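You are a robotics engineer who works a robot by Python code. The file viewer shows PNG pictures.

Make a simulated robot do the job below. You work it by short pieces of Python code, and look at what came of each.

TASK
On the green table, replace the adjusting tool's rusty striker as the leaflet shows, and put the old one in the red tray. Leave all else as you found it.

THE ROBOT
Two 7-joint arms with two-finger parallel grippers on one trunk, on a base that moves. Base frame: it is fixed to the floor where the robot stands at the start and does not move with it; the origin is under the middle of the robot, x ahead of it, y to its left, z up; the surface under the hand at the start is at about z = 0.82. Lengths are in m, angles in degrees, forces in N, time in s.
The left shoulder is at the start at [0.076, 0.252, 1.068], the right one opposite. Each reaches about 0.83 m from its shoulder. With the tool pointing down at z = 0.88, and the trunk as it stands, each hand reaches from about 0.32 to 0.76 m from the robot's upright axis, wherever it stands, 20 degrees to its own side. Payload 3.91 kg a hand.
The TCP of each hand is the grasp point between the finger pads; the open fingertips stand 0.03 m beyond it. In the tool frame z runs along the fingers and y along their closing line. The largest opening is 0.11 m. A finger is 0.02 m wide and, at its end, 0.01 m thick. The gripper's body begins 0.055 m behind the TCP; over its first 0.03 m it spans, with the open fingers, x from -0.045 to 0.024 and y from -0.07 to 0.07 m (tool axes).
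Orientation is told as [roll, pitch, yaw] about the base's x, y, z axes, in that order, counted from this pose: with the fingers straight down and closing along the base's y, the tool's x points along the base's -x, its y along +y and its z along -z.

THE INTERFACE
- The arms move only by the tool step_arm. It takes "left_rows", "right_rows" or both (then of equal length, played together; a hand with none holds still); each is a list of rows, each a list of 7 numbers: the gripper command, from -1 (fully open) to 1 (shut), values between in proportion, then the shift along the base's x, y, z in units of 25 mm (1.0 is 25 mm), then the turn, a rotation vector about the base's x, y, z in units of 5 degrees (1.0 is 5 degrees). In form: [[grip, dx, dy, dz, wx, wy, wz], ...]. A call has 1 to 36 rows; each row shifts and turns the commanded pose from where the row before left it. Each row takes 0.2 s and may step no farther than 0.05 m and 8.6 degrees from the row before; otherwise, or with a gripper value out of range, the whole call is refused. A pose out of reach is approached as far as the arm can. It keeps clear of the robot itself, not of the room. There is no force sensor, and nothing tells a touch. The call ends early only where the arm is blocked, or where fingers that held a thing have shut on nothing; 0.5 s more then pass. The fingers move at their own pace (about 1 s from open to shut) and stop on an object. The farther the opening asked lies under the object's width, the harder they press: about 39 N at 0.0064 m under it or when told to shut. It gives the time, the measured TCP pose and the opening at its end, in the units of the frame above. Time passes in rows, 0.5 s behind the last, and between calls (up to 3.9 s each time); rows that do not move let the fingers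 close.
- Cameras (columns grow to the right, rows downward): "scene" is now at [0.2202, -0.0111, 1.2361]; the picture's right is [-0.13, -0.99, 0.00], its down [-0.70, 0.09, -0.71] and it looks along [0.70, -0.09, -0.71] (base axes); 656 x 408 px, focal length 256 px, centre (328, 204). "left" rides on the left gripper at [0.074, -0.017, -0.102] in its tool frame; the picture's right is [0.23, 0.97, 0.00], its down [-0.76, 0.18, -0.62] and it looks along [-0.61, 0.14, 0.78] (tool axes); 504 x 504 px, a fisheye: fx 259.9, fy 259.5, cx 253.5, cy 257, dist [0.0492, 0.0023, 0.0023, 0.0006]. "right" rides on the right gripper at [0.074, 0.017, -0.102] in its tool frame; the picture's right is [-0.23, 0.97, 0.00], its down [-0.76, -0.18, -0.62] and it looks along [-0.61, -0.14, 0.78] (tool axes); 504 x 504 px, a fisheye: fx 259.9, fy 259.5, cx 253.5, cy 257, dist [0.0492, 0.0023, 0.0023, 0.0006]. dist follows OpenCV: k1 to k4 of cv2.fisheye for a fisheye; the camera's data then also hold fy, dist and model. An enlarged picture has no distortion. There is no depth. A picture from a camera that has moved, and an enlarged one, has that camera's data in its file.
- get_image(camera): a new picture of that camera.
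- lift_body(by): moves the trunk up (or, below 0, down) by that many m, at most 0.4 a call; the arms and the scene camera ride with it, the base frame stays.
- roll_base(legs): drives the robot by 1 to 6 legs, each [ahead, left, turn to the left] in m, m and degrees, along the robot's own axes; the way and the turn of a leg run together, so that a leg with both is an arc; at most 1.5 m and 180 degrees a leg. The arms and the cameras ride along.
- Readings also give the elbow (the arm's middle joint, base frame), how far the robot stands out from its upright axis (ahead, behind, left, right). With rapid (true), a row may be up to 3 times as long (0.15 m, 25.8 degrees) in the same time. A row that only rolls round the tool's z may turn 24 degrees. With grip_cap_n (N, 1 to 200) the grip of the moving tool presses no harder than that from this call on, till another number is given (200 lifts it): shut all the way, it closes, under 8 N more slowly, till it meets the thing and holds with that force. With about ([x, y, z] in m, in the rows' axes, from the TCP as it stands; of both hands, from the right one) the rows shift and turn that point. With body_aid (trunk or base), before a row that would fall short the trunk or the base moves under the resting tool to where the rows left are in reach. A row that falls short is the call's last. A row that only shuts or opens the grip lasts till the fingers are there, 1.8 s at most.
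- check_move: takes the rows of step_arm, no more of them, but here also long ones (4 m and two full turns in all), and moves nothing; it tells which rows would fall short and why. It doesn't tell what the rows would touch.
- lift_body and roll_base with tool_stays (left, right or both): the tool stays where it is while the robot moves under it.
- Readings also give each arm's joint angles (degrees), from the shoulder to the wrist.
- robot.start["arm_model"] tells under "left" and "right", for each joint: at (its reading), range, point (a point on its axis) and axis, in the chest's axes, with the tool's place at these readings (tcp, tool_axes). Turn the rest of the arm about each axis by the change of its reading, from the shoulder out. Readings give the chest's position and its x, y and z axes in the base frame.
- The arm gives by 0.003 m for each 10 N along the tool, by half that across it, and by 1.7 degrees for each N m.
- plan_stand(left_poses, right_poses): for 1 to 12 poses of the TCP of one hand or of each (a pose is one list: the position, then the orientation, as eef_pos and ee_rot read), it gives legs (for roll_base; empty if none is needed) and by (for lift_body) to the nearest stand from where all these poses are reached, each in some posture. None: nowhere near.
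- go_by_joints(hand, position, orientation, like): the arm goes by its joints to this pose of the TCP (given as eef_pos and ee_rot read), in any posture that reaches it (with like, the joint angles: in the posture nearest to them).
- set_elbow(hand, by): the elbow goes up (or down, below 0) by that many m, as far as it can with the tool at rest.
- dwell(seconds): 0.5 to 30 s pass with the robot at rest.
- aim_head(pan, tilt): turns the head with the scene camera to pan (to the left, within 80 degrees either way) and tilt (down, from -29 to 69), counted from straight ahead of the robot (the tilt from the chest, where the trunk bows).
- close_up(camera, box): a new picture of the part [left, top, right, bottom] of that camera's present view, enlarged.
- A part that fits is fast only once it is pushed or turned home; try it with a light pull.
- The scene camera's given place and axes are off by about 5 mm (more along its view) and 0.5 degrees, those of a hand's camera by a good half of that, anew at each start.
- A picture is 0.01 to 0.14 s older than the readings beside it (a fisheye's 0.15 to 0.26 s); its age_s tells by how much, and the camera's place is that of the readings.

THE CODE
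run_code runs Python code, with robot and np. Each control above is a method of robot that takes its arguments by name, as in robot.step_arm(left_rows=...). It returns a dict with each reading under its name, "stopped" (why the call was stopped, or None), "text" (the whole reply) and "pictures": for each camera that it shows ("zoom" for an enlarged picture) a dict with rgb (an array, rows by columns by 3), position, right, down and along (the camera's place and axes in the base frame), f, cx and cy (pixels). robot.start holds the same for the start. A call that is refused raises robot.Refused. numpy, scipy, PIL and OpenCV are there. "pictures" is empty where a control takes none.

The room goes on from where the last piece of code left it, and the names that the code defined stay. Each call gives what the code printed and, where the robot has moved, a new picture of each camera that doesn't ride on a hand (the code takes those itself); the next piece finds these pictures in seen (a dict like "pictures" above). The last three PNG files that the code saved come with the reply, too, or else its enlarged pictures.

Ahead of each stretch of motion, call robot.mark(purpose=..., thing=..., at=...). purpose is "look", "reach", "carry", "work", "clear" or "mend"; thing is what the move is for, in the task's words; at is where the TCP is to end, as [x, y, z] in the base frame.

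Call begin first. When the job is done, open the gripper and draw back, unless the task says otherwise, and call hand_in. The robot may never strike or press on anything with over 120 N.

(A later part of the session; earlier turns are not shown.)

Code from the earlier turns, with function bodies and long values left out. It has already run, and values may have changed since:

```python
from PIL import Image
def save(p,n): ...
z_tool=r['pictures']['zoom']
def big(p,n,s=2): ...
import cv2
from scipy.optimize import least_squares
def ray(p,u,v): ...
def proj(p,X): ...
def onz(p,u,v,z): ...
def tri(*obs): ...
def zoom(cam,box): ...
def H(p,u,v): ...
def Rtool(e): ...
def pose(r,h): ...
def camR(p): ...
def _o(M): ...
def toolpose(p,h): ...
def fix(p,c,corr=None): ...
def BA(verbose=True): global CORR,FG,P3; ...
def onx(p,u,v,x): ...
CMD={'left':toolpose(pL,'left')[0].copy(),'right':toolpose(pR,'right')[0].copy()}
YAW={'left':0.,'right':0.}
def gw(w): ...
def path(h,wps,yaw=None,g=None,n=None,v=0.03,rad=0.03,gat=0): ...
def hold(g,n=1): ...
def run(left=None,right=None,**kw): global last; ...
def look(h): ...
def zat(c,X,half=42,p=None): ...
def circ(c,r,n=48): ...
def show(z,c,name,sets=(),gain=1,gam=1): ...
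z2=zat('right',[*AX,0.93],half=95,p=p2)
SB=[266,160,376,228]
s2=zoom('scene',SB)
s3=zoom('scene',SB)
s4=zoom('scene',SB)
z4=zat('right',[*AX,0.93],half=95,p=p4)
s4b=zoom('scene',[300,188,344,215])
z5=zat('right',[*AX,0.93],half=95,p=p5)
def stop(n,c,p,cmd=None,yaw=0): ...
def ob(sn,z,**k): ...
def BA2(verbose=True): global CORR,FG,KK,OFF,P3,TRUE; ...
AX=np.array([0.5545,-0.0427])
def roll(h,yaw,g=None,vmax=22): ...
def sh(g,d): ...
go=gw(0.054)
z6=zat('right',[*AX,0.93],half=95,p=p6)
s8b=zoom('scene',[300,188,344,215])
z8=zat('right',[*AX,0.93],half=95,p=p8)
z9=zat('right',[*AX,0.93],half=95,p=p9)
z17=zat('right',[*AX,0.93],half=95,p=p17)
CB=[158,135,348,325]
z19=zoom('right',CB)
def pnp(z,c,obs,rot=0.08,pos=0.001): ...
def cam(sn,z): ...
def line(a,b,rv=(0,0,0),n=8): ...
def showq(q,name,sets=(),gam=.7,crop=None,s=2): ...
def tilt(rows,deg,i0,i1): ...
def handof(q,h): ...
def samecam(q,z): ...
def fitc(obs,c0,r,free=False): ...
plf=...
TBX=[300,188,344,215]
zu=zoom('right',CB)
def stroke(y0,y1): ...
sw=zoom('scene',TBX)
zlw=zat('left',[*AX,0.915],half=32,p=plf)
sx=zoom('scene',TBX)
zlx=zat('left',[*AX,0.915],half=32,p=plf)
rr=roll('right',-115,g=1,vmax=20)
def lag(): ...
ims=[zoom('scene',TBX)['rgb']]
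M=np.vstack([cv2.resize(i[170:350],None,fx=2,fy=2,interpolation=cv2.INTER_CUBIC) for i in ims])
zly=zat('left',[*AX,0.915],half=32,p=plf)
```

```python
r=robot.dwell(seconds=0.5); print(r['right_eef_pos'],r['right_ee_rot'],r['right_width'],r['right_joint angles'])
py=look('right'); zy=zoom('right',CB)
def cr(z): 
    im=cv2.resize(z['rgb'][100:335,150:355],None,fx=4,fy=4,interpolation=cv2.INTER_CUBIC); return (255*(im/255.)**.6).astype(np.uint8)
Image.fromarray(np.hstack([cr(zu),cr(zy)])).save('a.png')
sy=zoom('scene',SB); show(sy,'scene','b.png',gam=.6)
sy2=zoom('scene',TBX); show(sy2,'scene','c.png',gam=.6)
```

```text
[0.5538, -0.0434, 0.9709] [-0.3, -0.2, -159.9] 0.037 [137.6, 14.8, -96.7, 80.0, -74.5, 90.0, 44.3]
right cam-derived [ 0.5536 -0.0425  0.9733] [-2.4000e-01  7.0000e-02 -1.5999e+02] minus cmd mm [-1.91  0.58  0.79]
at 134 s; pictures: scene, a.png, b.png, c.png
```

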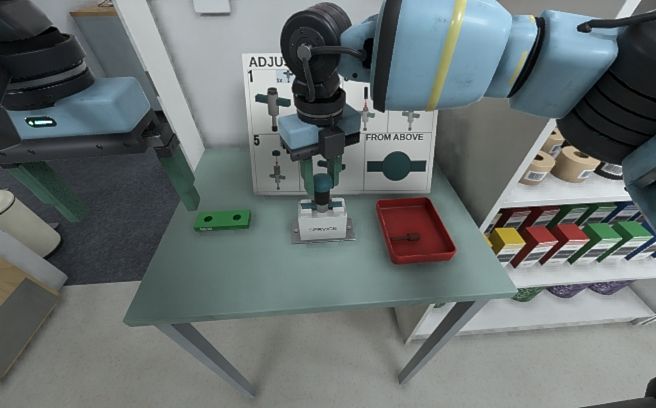

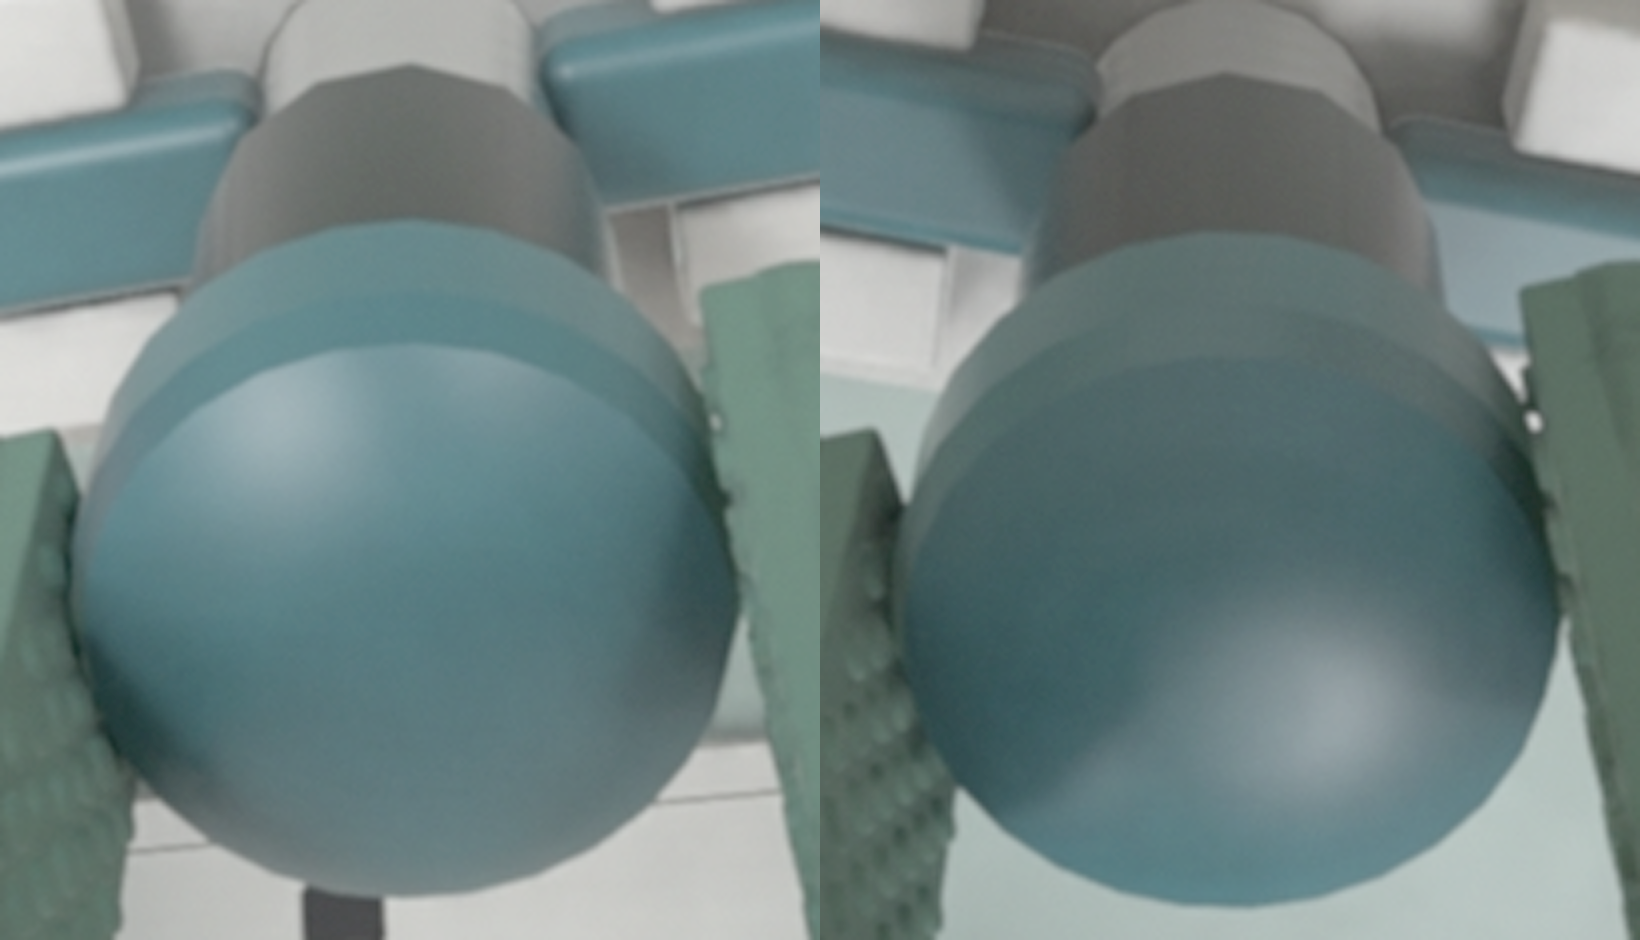

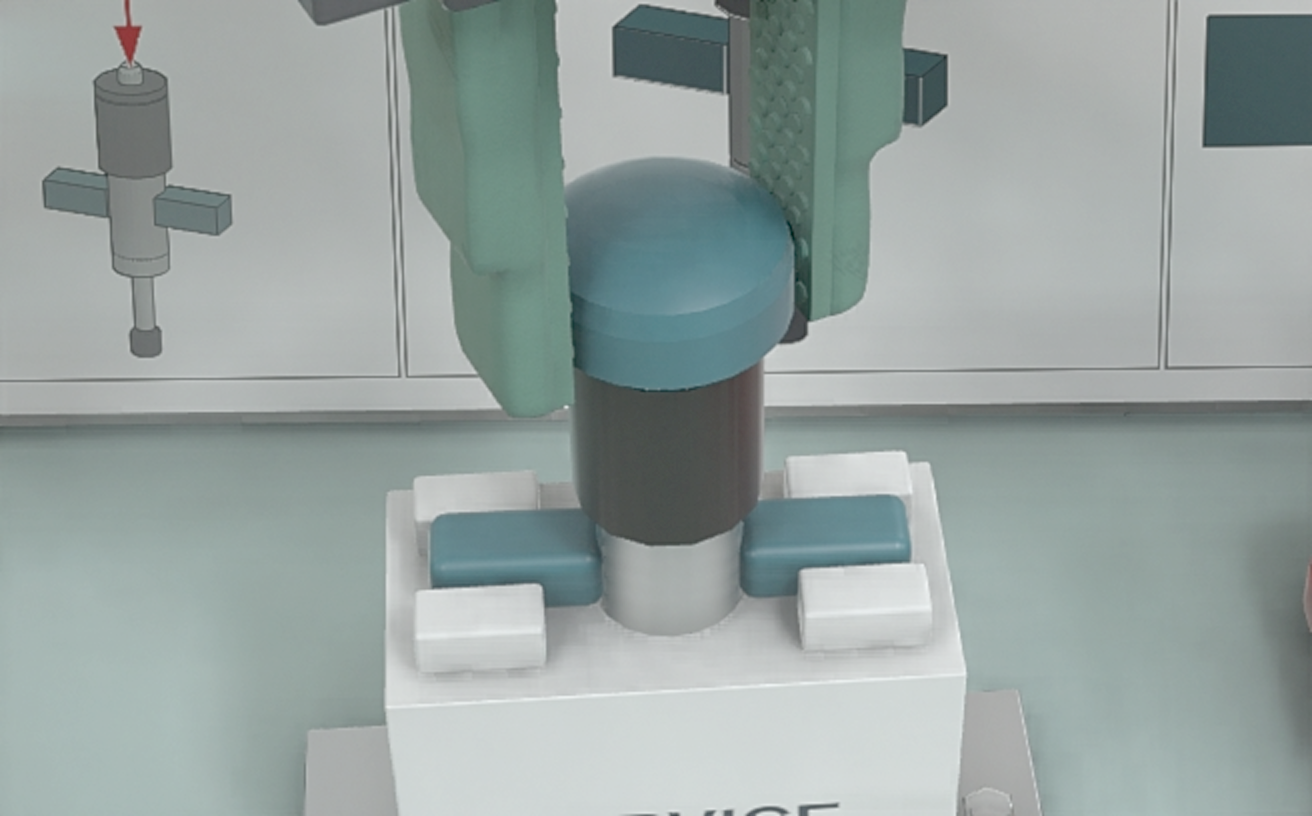

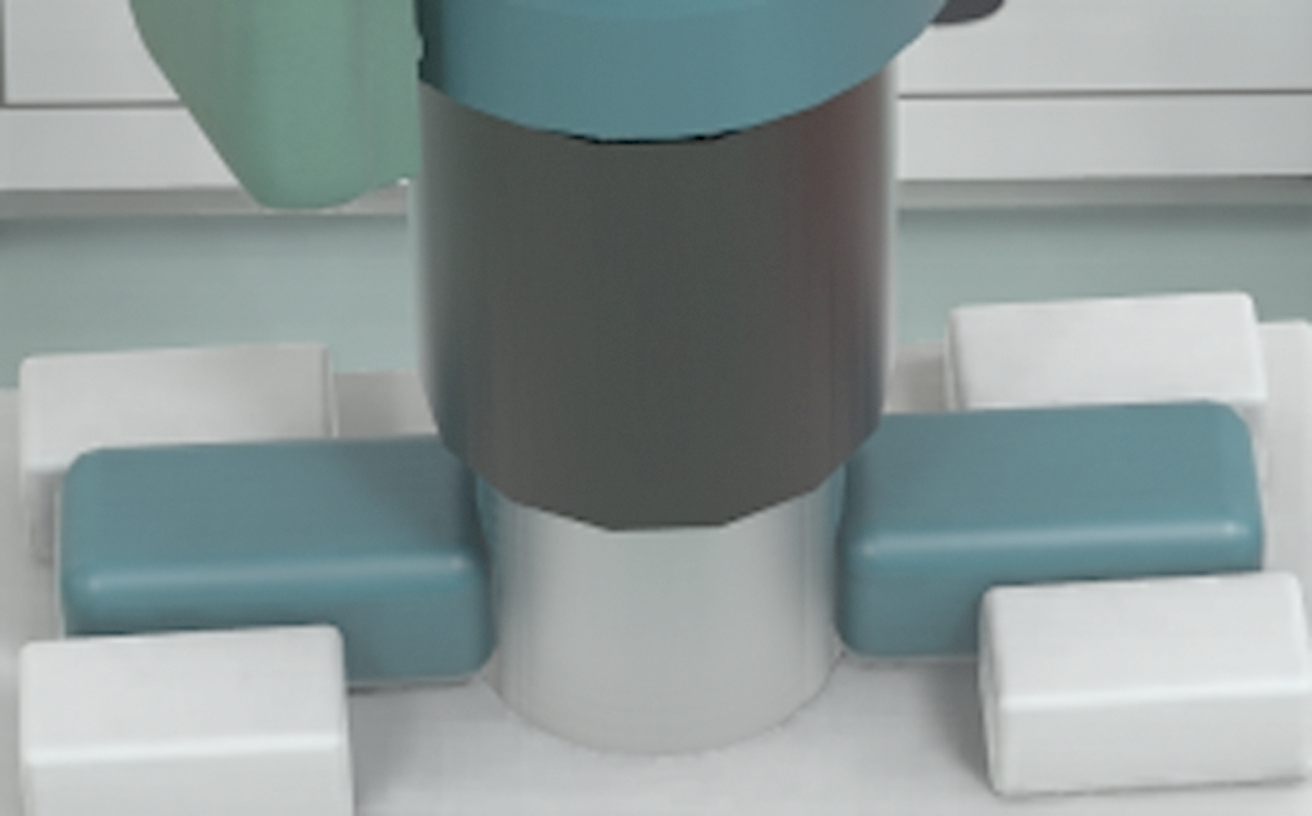

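```python
from scipy.ndimage import gaussian_filter
def edge(z,kind):
    a=gaussian_filter(z['rgb'].astype(float),(0.8,1.0,0))
    if kind=='knob': f=a[...,2]; xs=range(235,415); y0,y1=5,85; sg=-1
    else: f=a[...,0]; xs=range(255,400); y0,y1=215,285; sg=1
    P=[]
    for x in xs:
        g=sg*np.gradient(f[y0:y1,x]); i=int(np.argmax(g[3:-3]))+3; w=np.clip(g[i-3:i+4],0,None)**2; P.append((x,y0+i+(w@np.arange(-3,4))/w.sum()))
    return np.array(P)
def phase(z,kind,Ns):
    q=fix(z,'scene'); zz,r=(0.9455,0.0188) if kind=='knob' else (0.9095,0.0145)
    X=np.array([onz(q,u,v,zz)[:2] for u,v in edge(z,kind)]); best=[]
    for N in Ns:
        s=2*np.pi/N
        def res(p):
            d=X-p[:2]; a=(np.arctan2(-d[:,1],-d[:,0])-p[3])%s-s/2; return (np.linalg.norm(d,axis=1)*np.cos(a)-p[2]*np.cos(s/2))*1e3
        o=min((least_squares(res,[*AX,r,k*s/4],x_scale=[1e-3,1e-3,1e-3,.1]) for k in range(4)),key=lambda o:o.cost)
        best.append((round(o.cost,4),N,round(np.degrees(o.x[3]%s),1)))
    return sorted(best)[:2]
for n,z in dict(s4b=s4b,s8b=s8b,sy2=sy2).items(): print(n,'knob',phase(z,'knob',[20,24,28,32,36,40]),'sleeve',phase(z,'sleeve',[12,14,16]))
```

```text
s4b knob [(np.float64(0.2512), 28, np.float64(6.7)), (np.float64(0.2659), 36, np.float64(9.7))] sleeve [(np.float64(0.067), 14, np.float64(1.3)), (np.float64(0.373), 16, np.float64(0.3))]
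s8b knob [(np.float64(0.266), 28, np.float64(11.6)), (np.float64(0.3278), 24, np.float64(12.8))] sleeve [(np.float64(0.0795), 14, np.float64(24.3)), (np.float64(0.3796), 16, np.float64(20.6))]
sy2 knob [(np.float64(0.1839), 28, np.float64(11.6)), (np.float64(0.2655), 36, np.float64(4.9))] sleeve [(np.float64(0.0617), 14, np.float64(8.9)), (np.float64(0.4626), 16, np.float64(7.1))]
at 134 s; pictures: none, as the robot has not moved
```

```python
from scipy.ndimage import map_coordinates
def handphase(z):
    q=fix(z,'right'); t,R=toolpose(z,'right'); a=gaussian_filter(z['rgb'].astype(float)[...,0],0.8); out=[]
    for N,zz,r,angs in ((28,0.0160,0.0187,np.arange(140,245,1.)),(14,0.063,0.0145,np.arange(-15,45,1.))):
        X=[]
        for an in np.radians(angs):
            rs=r+np.linspace(-.003,.003,61); Pt=np.stack([rs*np.cos(an),rs*np.sin(an),0*rs+zz],1); uv=proj(q,t+Pt@R.T)
            g=np.gradient(map_coordinates(a,[uv[:,1],uv[:,0]],order=3)); i=int(np.argmax(g[6:-6]))+6; w=np.clip(g[i-6:i+7],0,None)**2
            rr=w@rs[i-6:i+7]/w.sum(); X.append(rr)
        X=np.array(X); an=np.radians(angs); A=np.stack([an*0+1,np.cos(an),np.sin(an),np.cos(N*an),np.sin(N*an)]+([np.cos(2*an),np.sin(2*an)] if N==28 else []),1)
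        c=np.linalg.lstsq(A,X,rcond=None)[0]; out.append((round(np.degrees(np.arctan2(c[4],c[3]))/N,1),round(np.hypot(c[3],c[4])*1e3,3),round(np.std(A@c-X)*1e3,3)))
    return out,round((out[0][0]-out[1][0]+6.43)%12.857-6.43,1)
for n,z in dict(z2=z2,z4=z4,z5=z5,z6=z6,z8=z8,z9=z9,z17=z17,z19=z19,zu=zu,zy=zy).items(): o=handphase(z); print(n,np.array(o[0]).tolist(),o[1])
```

```text
z2 [[-5.3, 0.117, 0.332], [2.0, 0.124, 0.044]] 5.6
z4 [[1.4, 0.08, 0.27], [6.2, 0.135, 0.043]] -4.8
z5 [[4.2, 0.039, 0.019], [11.8, 0.184, 0.424]] 5.3
z6 [[1.2, 0.042, 0.016], [6.4, 0.033, 0.336]] -5.2
z8 [[-4.8, 0.075, 0.305], [-2.1, 0.204, 0.292]] -2.7
z9 [[1.3, 0.042, 0.018], [0.0, 0.103, 0.254]] 1.3
z17 [[-5.5, 0.08, 0.589], [8.9, 0.268, 0.438]] -1.5
z19 [[2.3, 0.119, 0.378], [-11.9, 0.146, 0.034]] 1.3
zu [[4.2, 0.114, 0.438], [-11.9, 0.148, 0.034]] 3.2
zy [[-3.5, 0.013, 0.032], [12.1, 0.148, 0.034]] -2.7
at 134 s; pictures: none, as the robot has not moved
```

```python
robot.mark(purpose='work',thing="adjusting tool's cap",at=list(CMD['right']))
run(right=[[1,0,0,0,0,0,-0.6],[1,0,0,0,0,0,-1.0],[1,0,0,0,0,0,-0.8]],grip_cap_n=30); print('lag',lag())
sz=zoom('scene',TBX); show(sz,'scene','c.png',gam=.6); print(phase(sz,'sleeve',[14]),phase(sz,'knob',[28]))
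pz=look('right'); zz_=zoom('right',CB); print(handphase(zz_))
Image.fromarray(np.hstack([cr(zy),cr(zz_)])).save('a.png')
```

```text
right cmd [ 0.5555 -0.0431  0.9725] -172.0 read [0.5538, -0.0432, 0.9709] [-0.1, -0.1, -172.0] w 0.0365 j [138.0, 14.7, -97.4, 79.9, -74.0, 89.6, 56.1]
t 135.2 stopped None
lag 0.0
[(np.float64(0.0639), 14, np.float64(8.6))] [(np.float64(0.1492), 28, np.float64(3.1))]
right cam-derived [ 0.5541 -0.0428  0.9725] [-9.0000e-02 -1.0000e-02 -1.7189e+02] minus cmd mm [-1.35  0.34  0.05]
([(np.float64(4.6), np.float64(0.013), np.float64(0.03)), (np.float64(0.3), np.float64(0.143), np.float64(0.027))], np.float64(4.3))
at 135 s; pictures: scene, c.png, a.png
```

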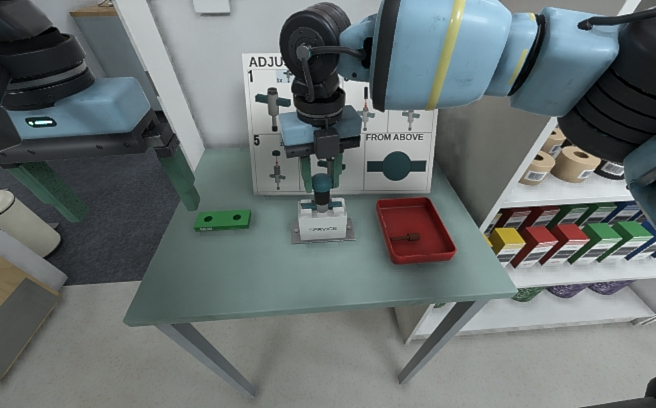

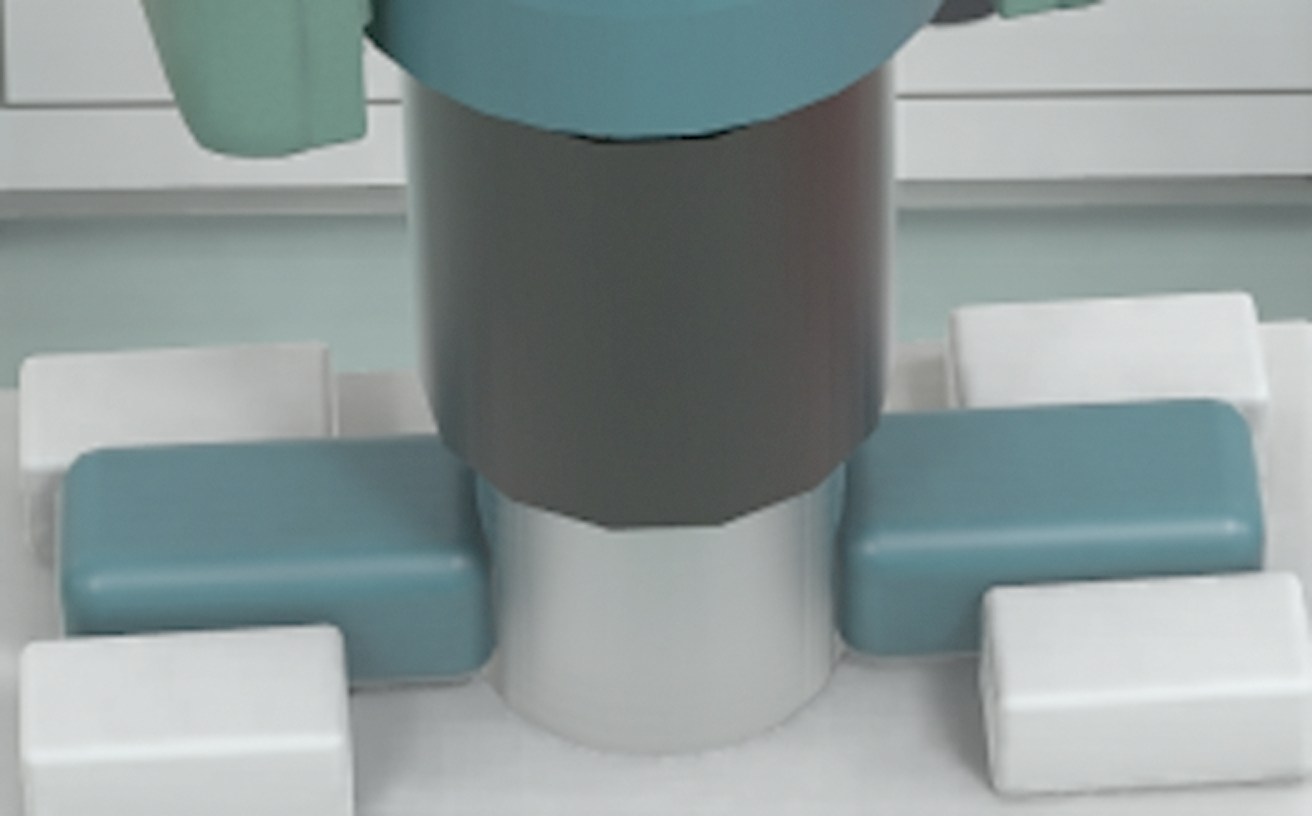

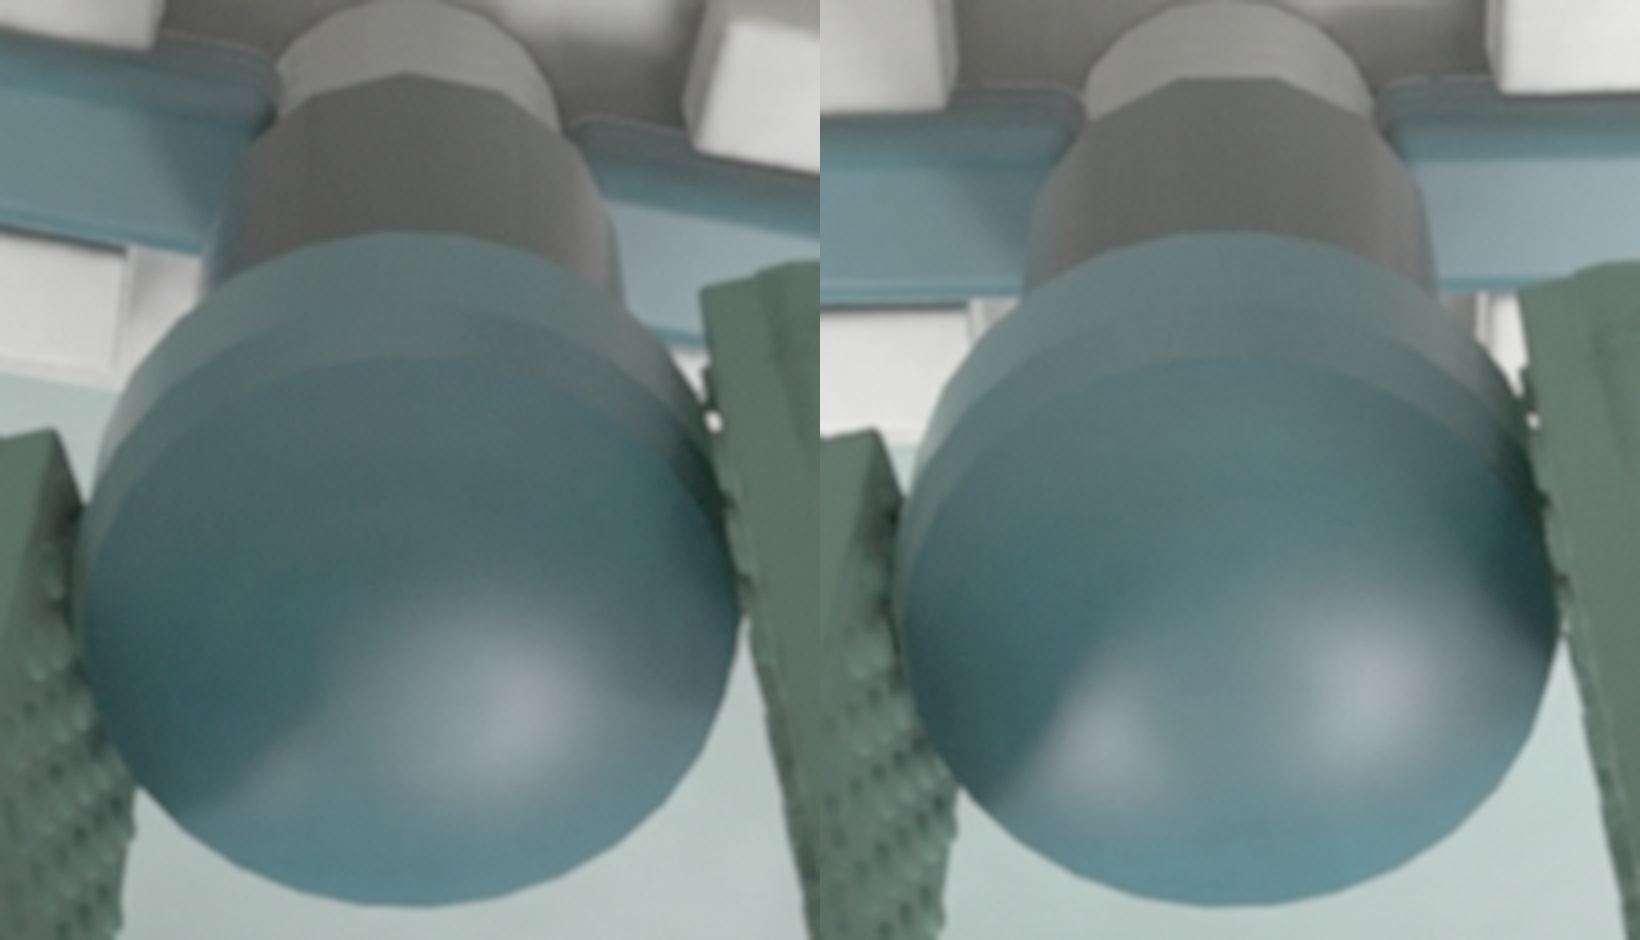

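```python
HOME=CMD['right'].copy()
robot.mark(purpose='work',thing="adjusting tool's cap",at=list(HOME+[0,0,0.005]))
run(right=path('right',[HOME+[0,0,0.005]],n=3))
s30=zoom('scene',TBX); show(s30,'scene','c.png',gam=.6); print(phase(s30,'sleeve',[14]))
z30=zat('left',[*AX,0.915],half=32,p=plf); show(z30,'left','a.png',gam=.6)
```

```text
right cmd [ 0.5555 -0.0431  0.9775] -172.0 read [0.5534, -0.0429, 0.9759] [-0.1, -0.1, -172.0] w 0.0365 j [138.3, 14.7, -97.2, 79.7, -73.8, 90.0, 56.0]
t 136.1 stopped None
[(np.float64(0.0887), 14, np.float64(8.4))]
at 136 s; pictures: scene, c.png, a.png
```

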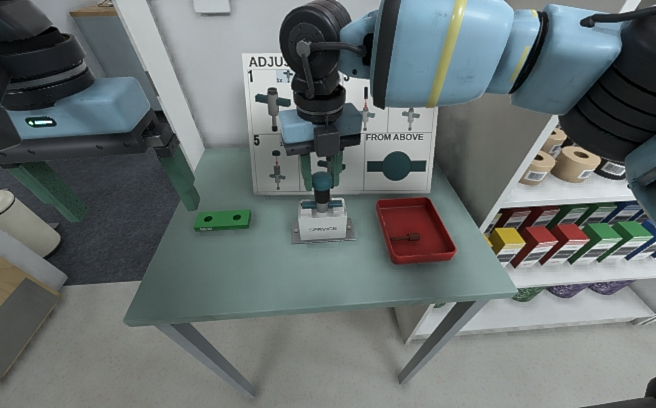

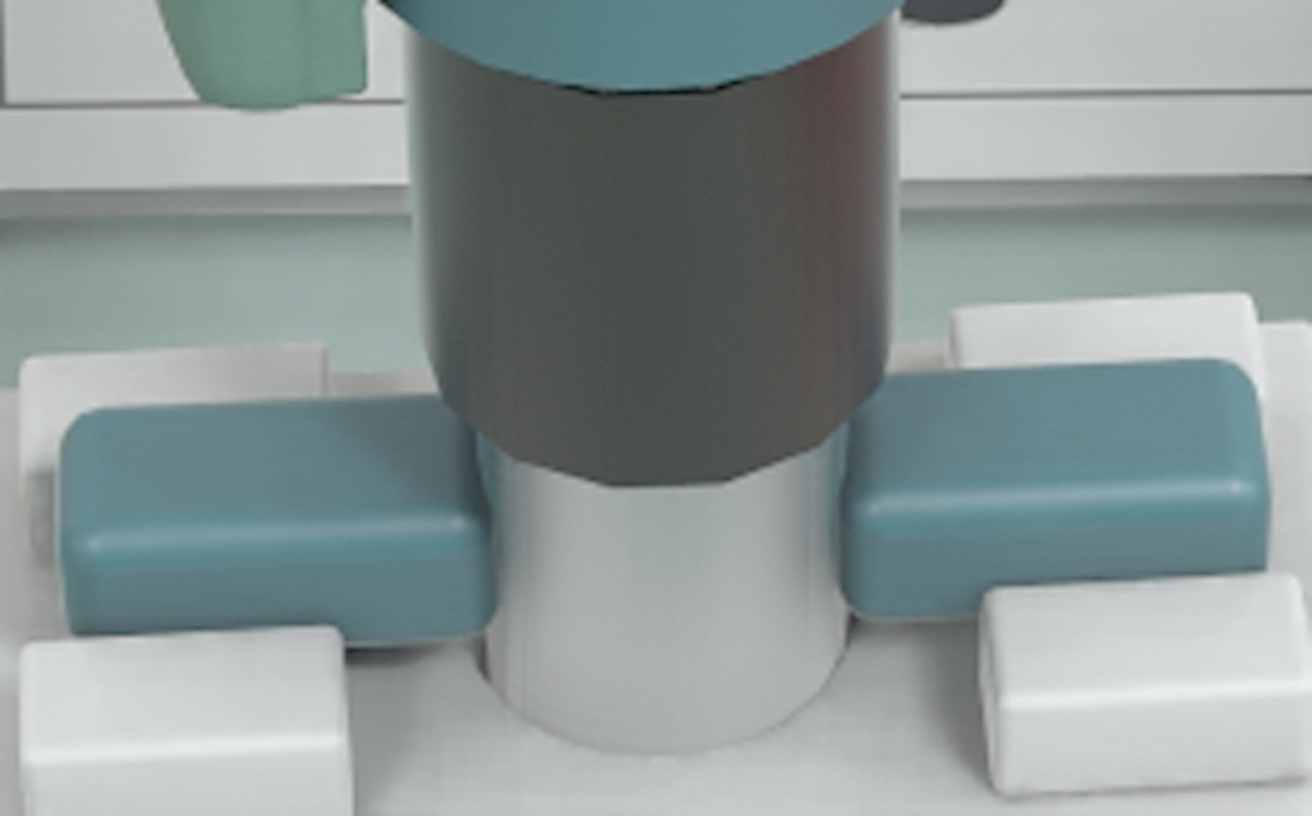

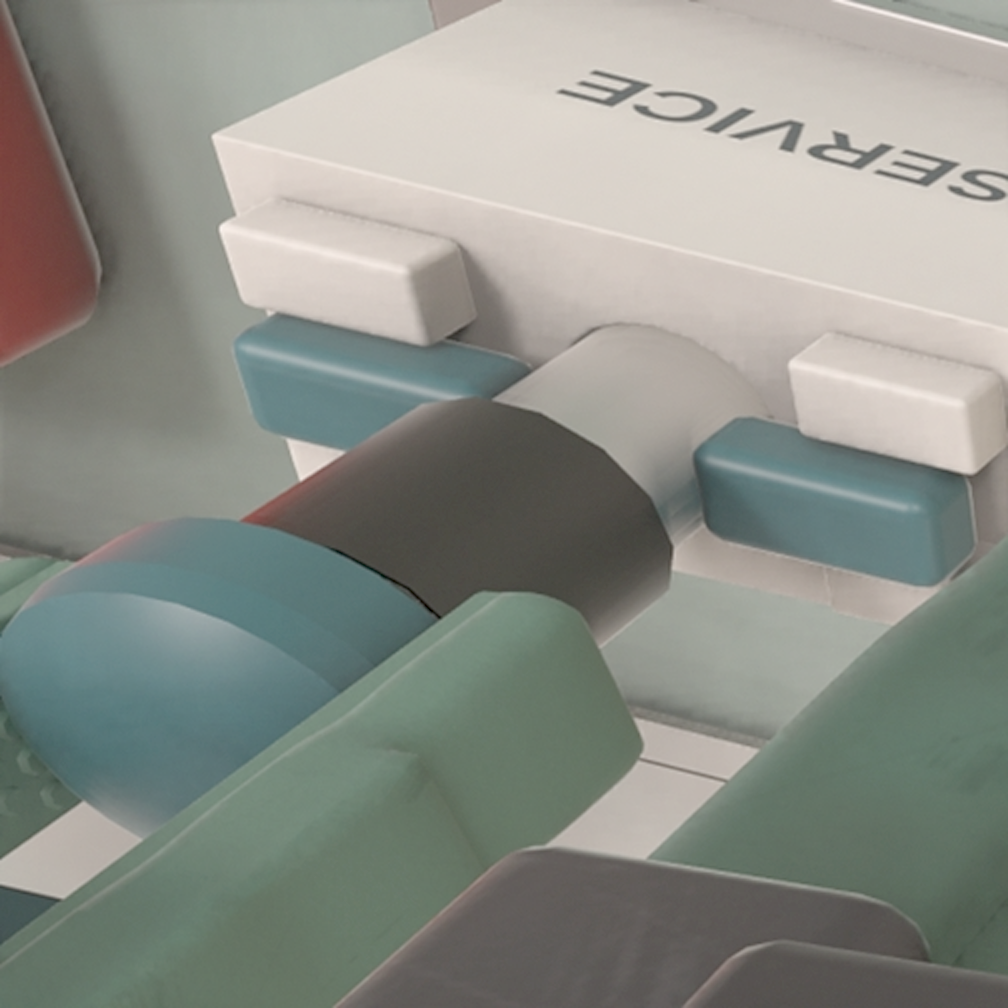

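```python
s31=zoom('scene',SB)
def shift(z0,z1,box,guess=(0,0)):
    l,t,r,b=[c//2 for c in box]; f=lambda z:cv2.GaussianBlur(cv2.cvtColor(z['rgb'],cv2.COLOR_RGB2GRAY).astype(np.float32),(0,0),0.8)
    A=f(z0)[t:b,l:r]; B=f(z1); m=cv2.matchTemplate(B[t-25:b+10,l-8:r+8],A,cv2.TM_CCOEFF_NORMED); _,_,_,p=cv2.minMaxLoc(m)
    W=np.array([[1,0,l-8+p[0]],[0,1,t-25+p[1]]],np.float32); _,W=cv2.findTransformECC(A,B,W,cv2.MOTION_TRANSLATION,(3,100,1e-6),None,1); return W[1,2]-t
def vedge(z,xs,y0,y1,sg,ch=0):
    a=gaussian_filter(z['rgb'].astype(float)[...,ch],0.7); P=[]
    for x in xs:
        g=sg*np.gradient(a[y0:y1,x]); i=int(np.argmax(g[2:-2]))+2; w=np.clip(g[i-2:i+3],0,None)**2; P.append((x,y0+i+w@np.arange(-2,3)/w.sum()))
    return np.array(P)
Q=fix(s2,'scene')
def meas(z,up):
    E=vedge(z,range(308,361),250-up,282-up,1); X=np.array([onz(Q,u,v,0.9095)[:2] for u,v in E]); s=2*np.pi/14
    def res(p):
        d=X-p[:2]; a=(np.arctan2(-d[:,1],-d[:,0])-p[2])%s-s/2; return (np.linalg.norm(d,axis=1)*np.cos(a)-0.0147*np.cos(s/2))*1e3
    o=min((least_squares(res,[AX[0]+up*.0004,AX[1],k*s/4],x_scale=[1e-3,1e-3,.1]) for k in range(4)),key=lambda o:o.cost)
    sl=proj(Q,[o.x[0]-0.0147,o.x[1],0.9095])[0,1]
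    wl=vedge(z,range(232,262),248-up,266-up,-1)[:,1].mean(); wr=vedge(z,range(402,432),238-up,256-up,-1)[:,1].mean()
    kt=vedge(z,range(310,352),68-up,90-up,-1); c=np.polyfit(kt[:,0],kt[:,1],2); k=np.polyval(c,-c[1]/2/c[0])
    return np.array([(wl+wr)/2,sl,k])
m0=meas(s2,0)
for n,z,up in (('start lifted',s3,12),('start +8deg',s4,0),('now seated',sy,0),('now lifted',s31,7)):
    d=meas(z,up)-m0; print(n,d.round(2),'sleeve above home, mm:',round(-((d[1]-d[0])-(d[2]-d[1])*0.2)/2.3,3))
```

```text
start lifted [-12.99 -13.4  -15.79] sleeve above home, mm: -0.029
start +8deg [1.04 0.74 0.81] sleeve above home, mm: 0.136
now seated [1.22 1.2  1.21] sleeve above home, mm: 0.006
now lifted [-6.94 -7.37 -8.81] sleeve above home, mm: 0.064
at 136 s; pictures: 287_zoom.png
```

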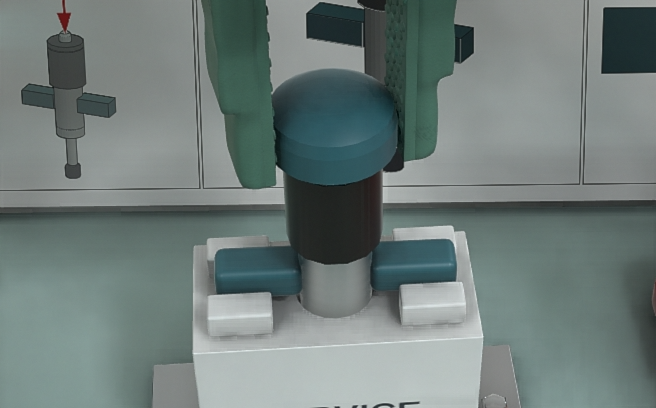

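```python
robot.mark(purpose='work',thing="adjusting tool",at=list(HOME-[0,0,0.001]))
run(right=path('right',[HOME-[0,0,0.001]],n=3))
END=[0.47,-0.19,1.06]
rows=hold(gw(0.06))+path('right',[[*HOME[:2],1.035],END],g=-1,rad=.035)
c=robot.check_move(right_rows=rows)['text']; print(c)
if c.startswith('every'):
    robot.mark(purpose='clear',thing="adjusting tool",at=END)
    run(right=rows)
sE=zoom('scene',SB); print((meas(sE,0)-m0).round(2),phase(zoom('scene',TBX),'sleeve',[14]))
e=zoom('scene',[270,165,380,250]); Image.fromarray(np.hstack([z_tool['rgb'],e['rgb']])).save('a.png')
show(zoom('scene',[170,110,480,303]),'scene','b.png')
```

```text
right cmd [ 0.5555 -0.0431  0.9715] -172.0 read [0.5534, -0.044, 0.9713] [-0.2, 0.0, -172.0] w 0.0365 j [138.0, 14.8, -97.3, 80.0, -74.1, 89.6, 56.1]
t 137.0 stopped None
every row is in reach
right cmd [ 0.47 -0.19  1.06] -172.0 read [0.4666, -0.1912, 1.059] [-0.2, 0.0, -171.9] w 0.1098 j [148.1, 42.0, -91.8, 105.5, -66.8, 99.6, 57.1]
t 139.9 stopped None
[1.3  1.25 1.24] [(np.float64(0.066), 14, np.float64(9.0))]
at 140 s; pictures: scene, a.png, b.png
```

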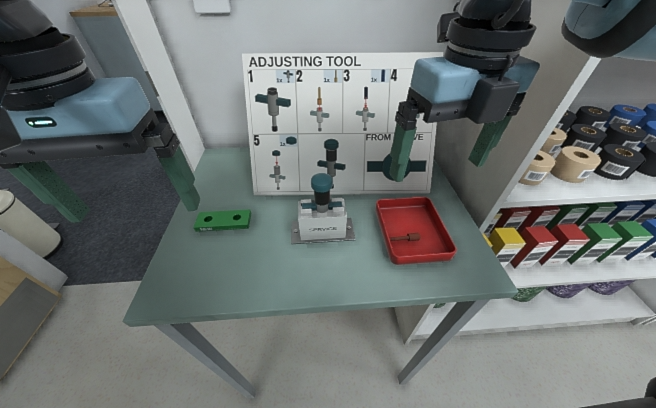

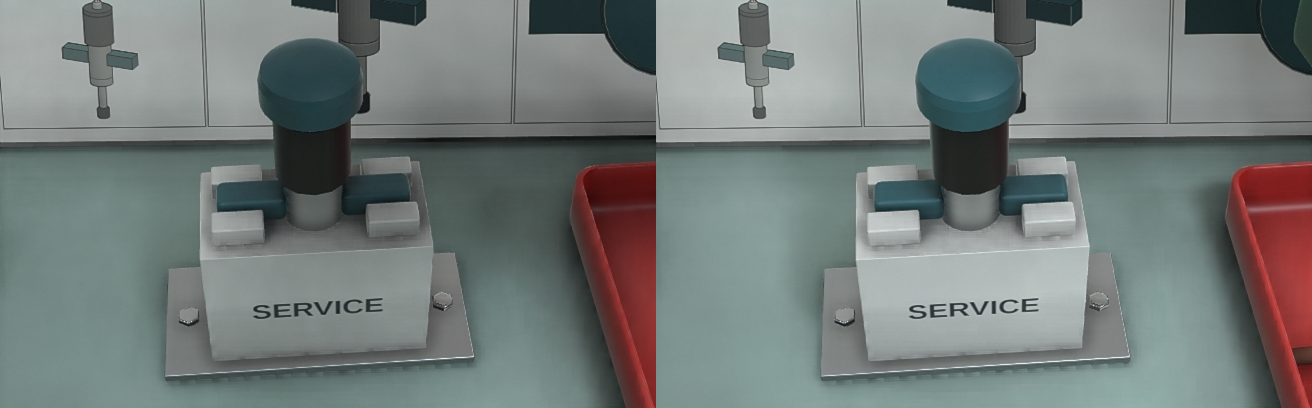

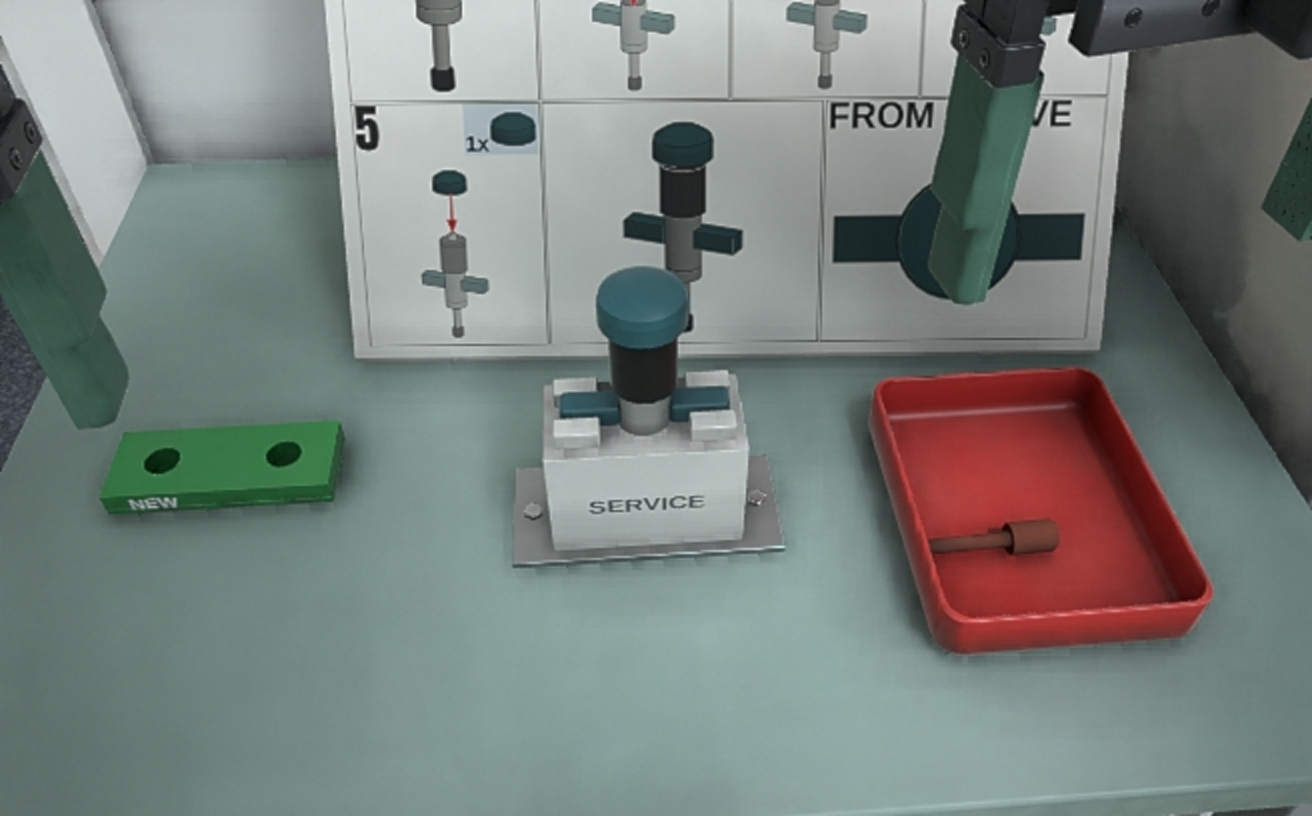

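Request:
hand_in()

```text
Handed in.
```

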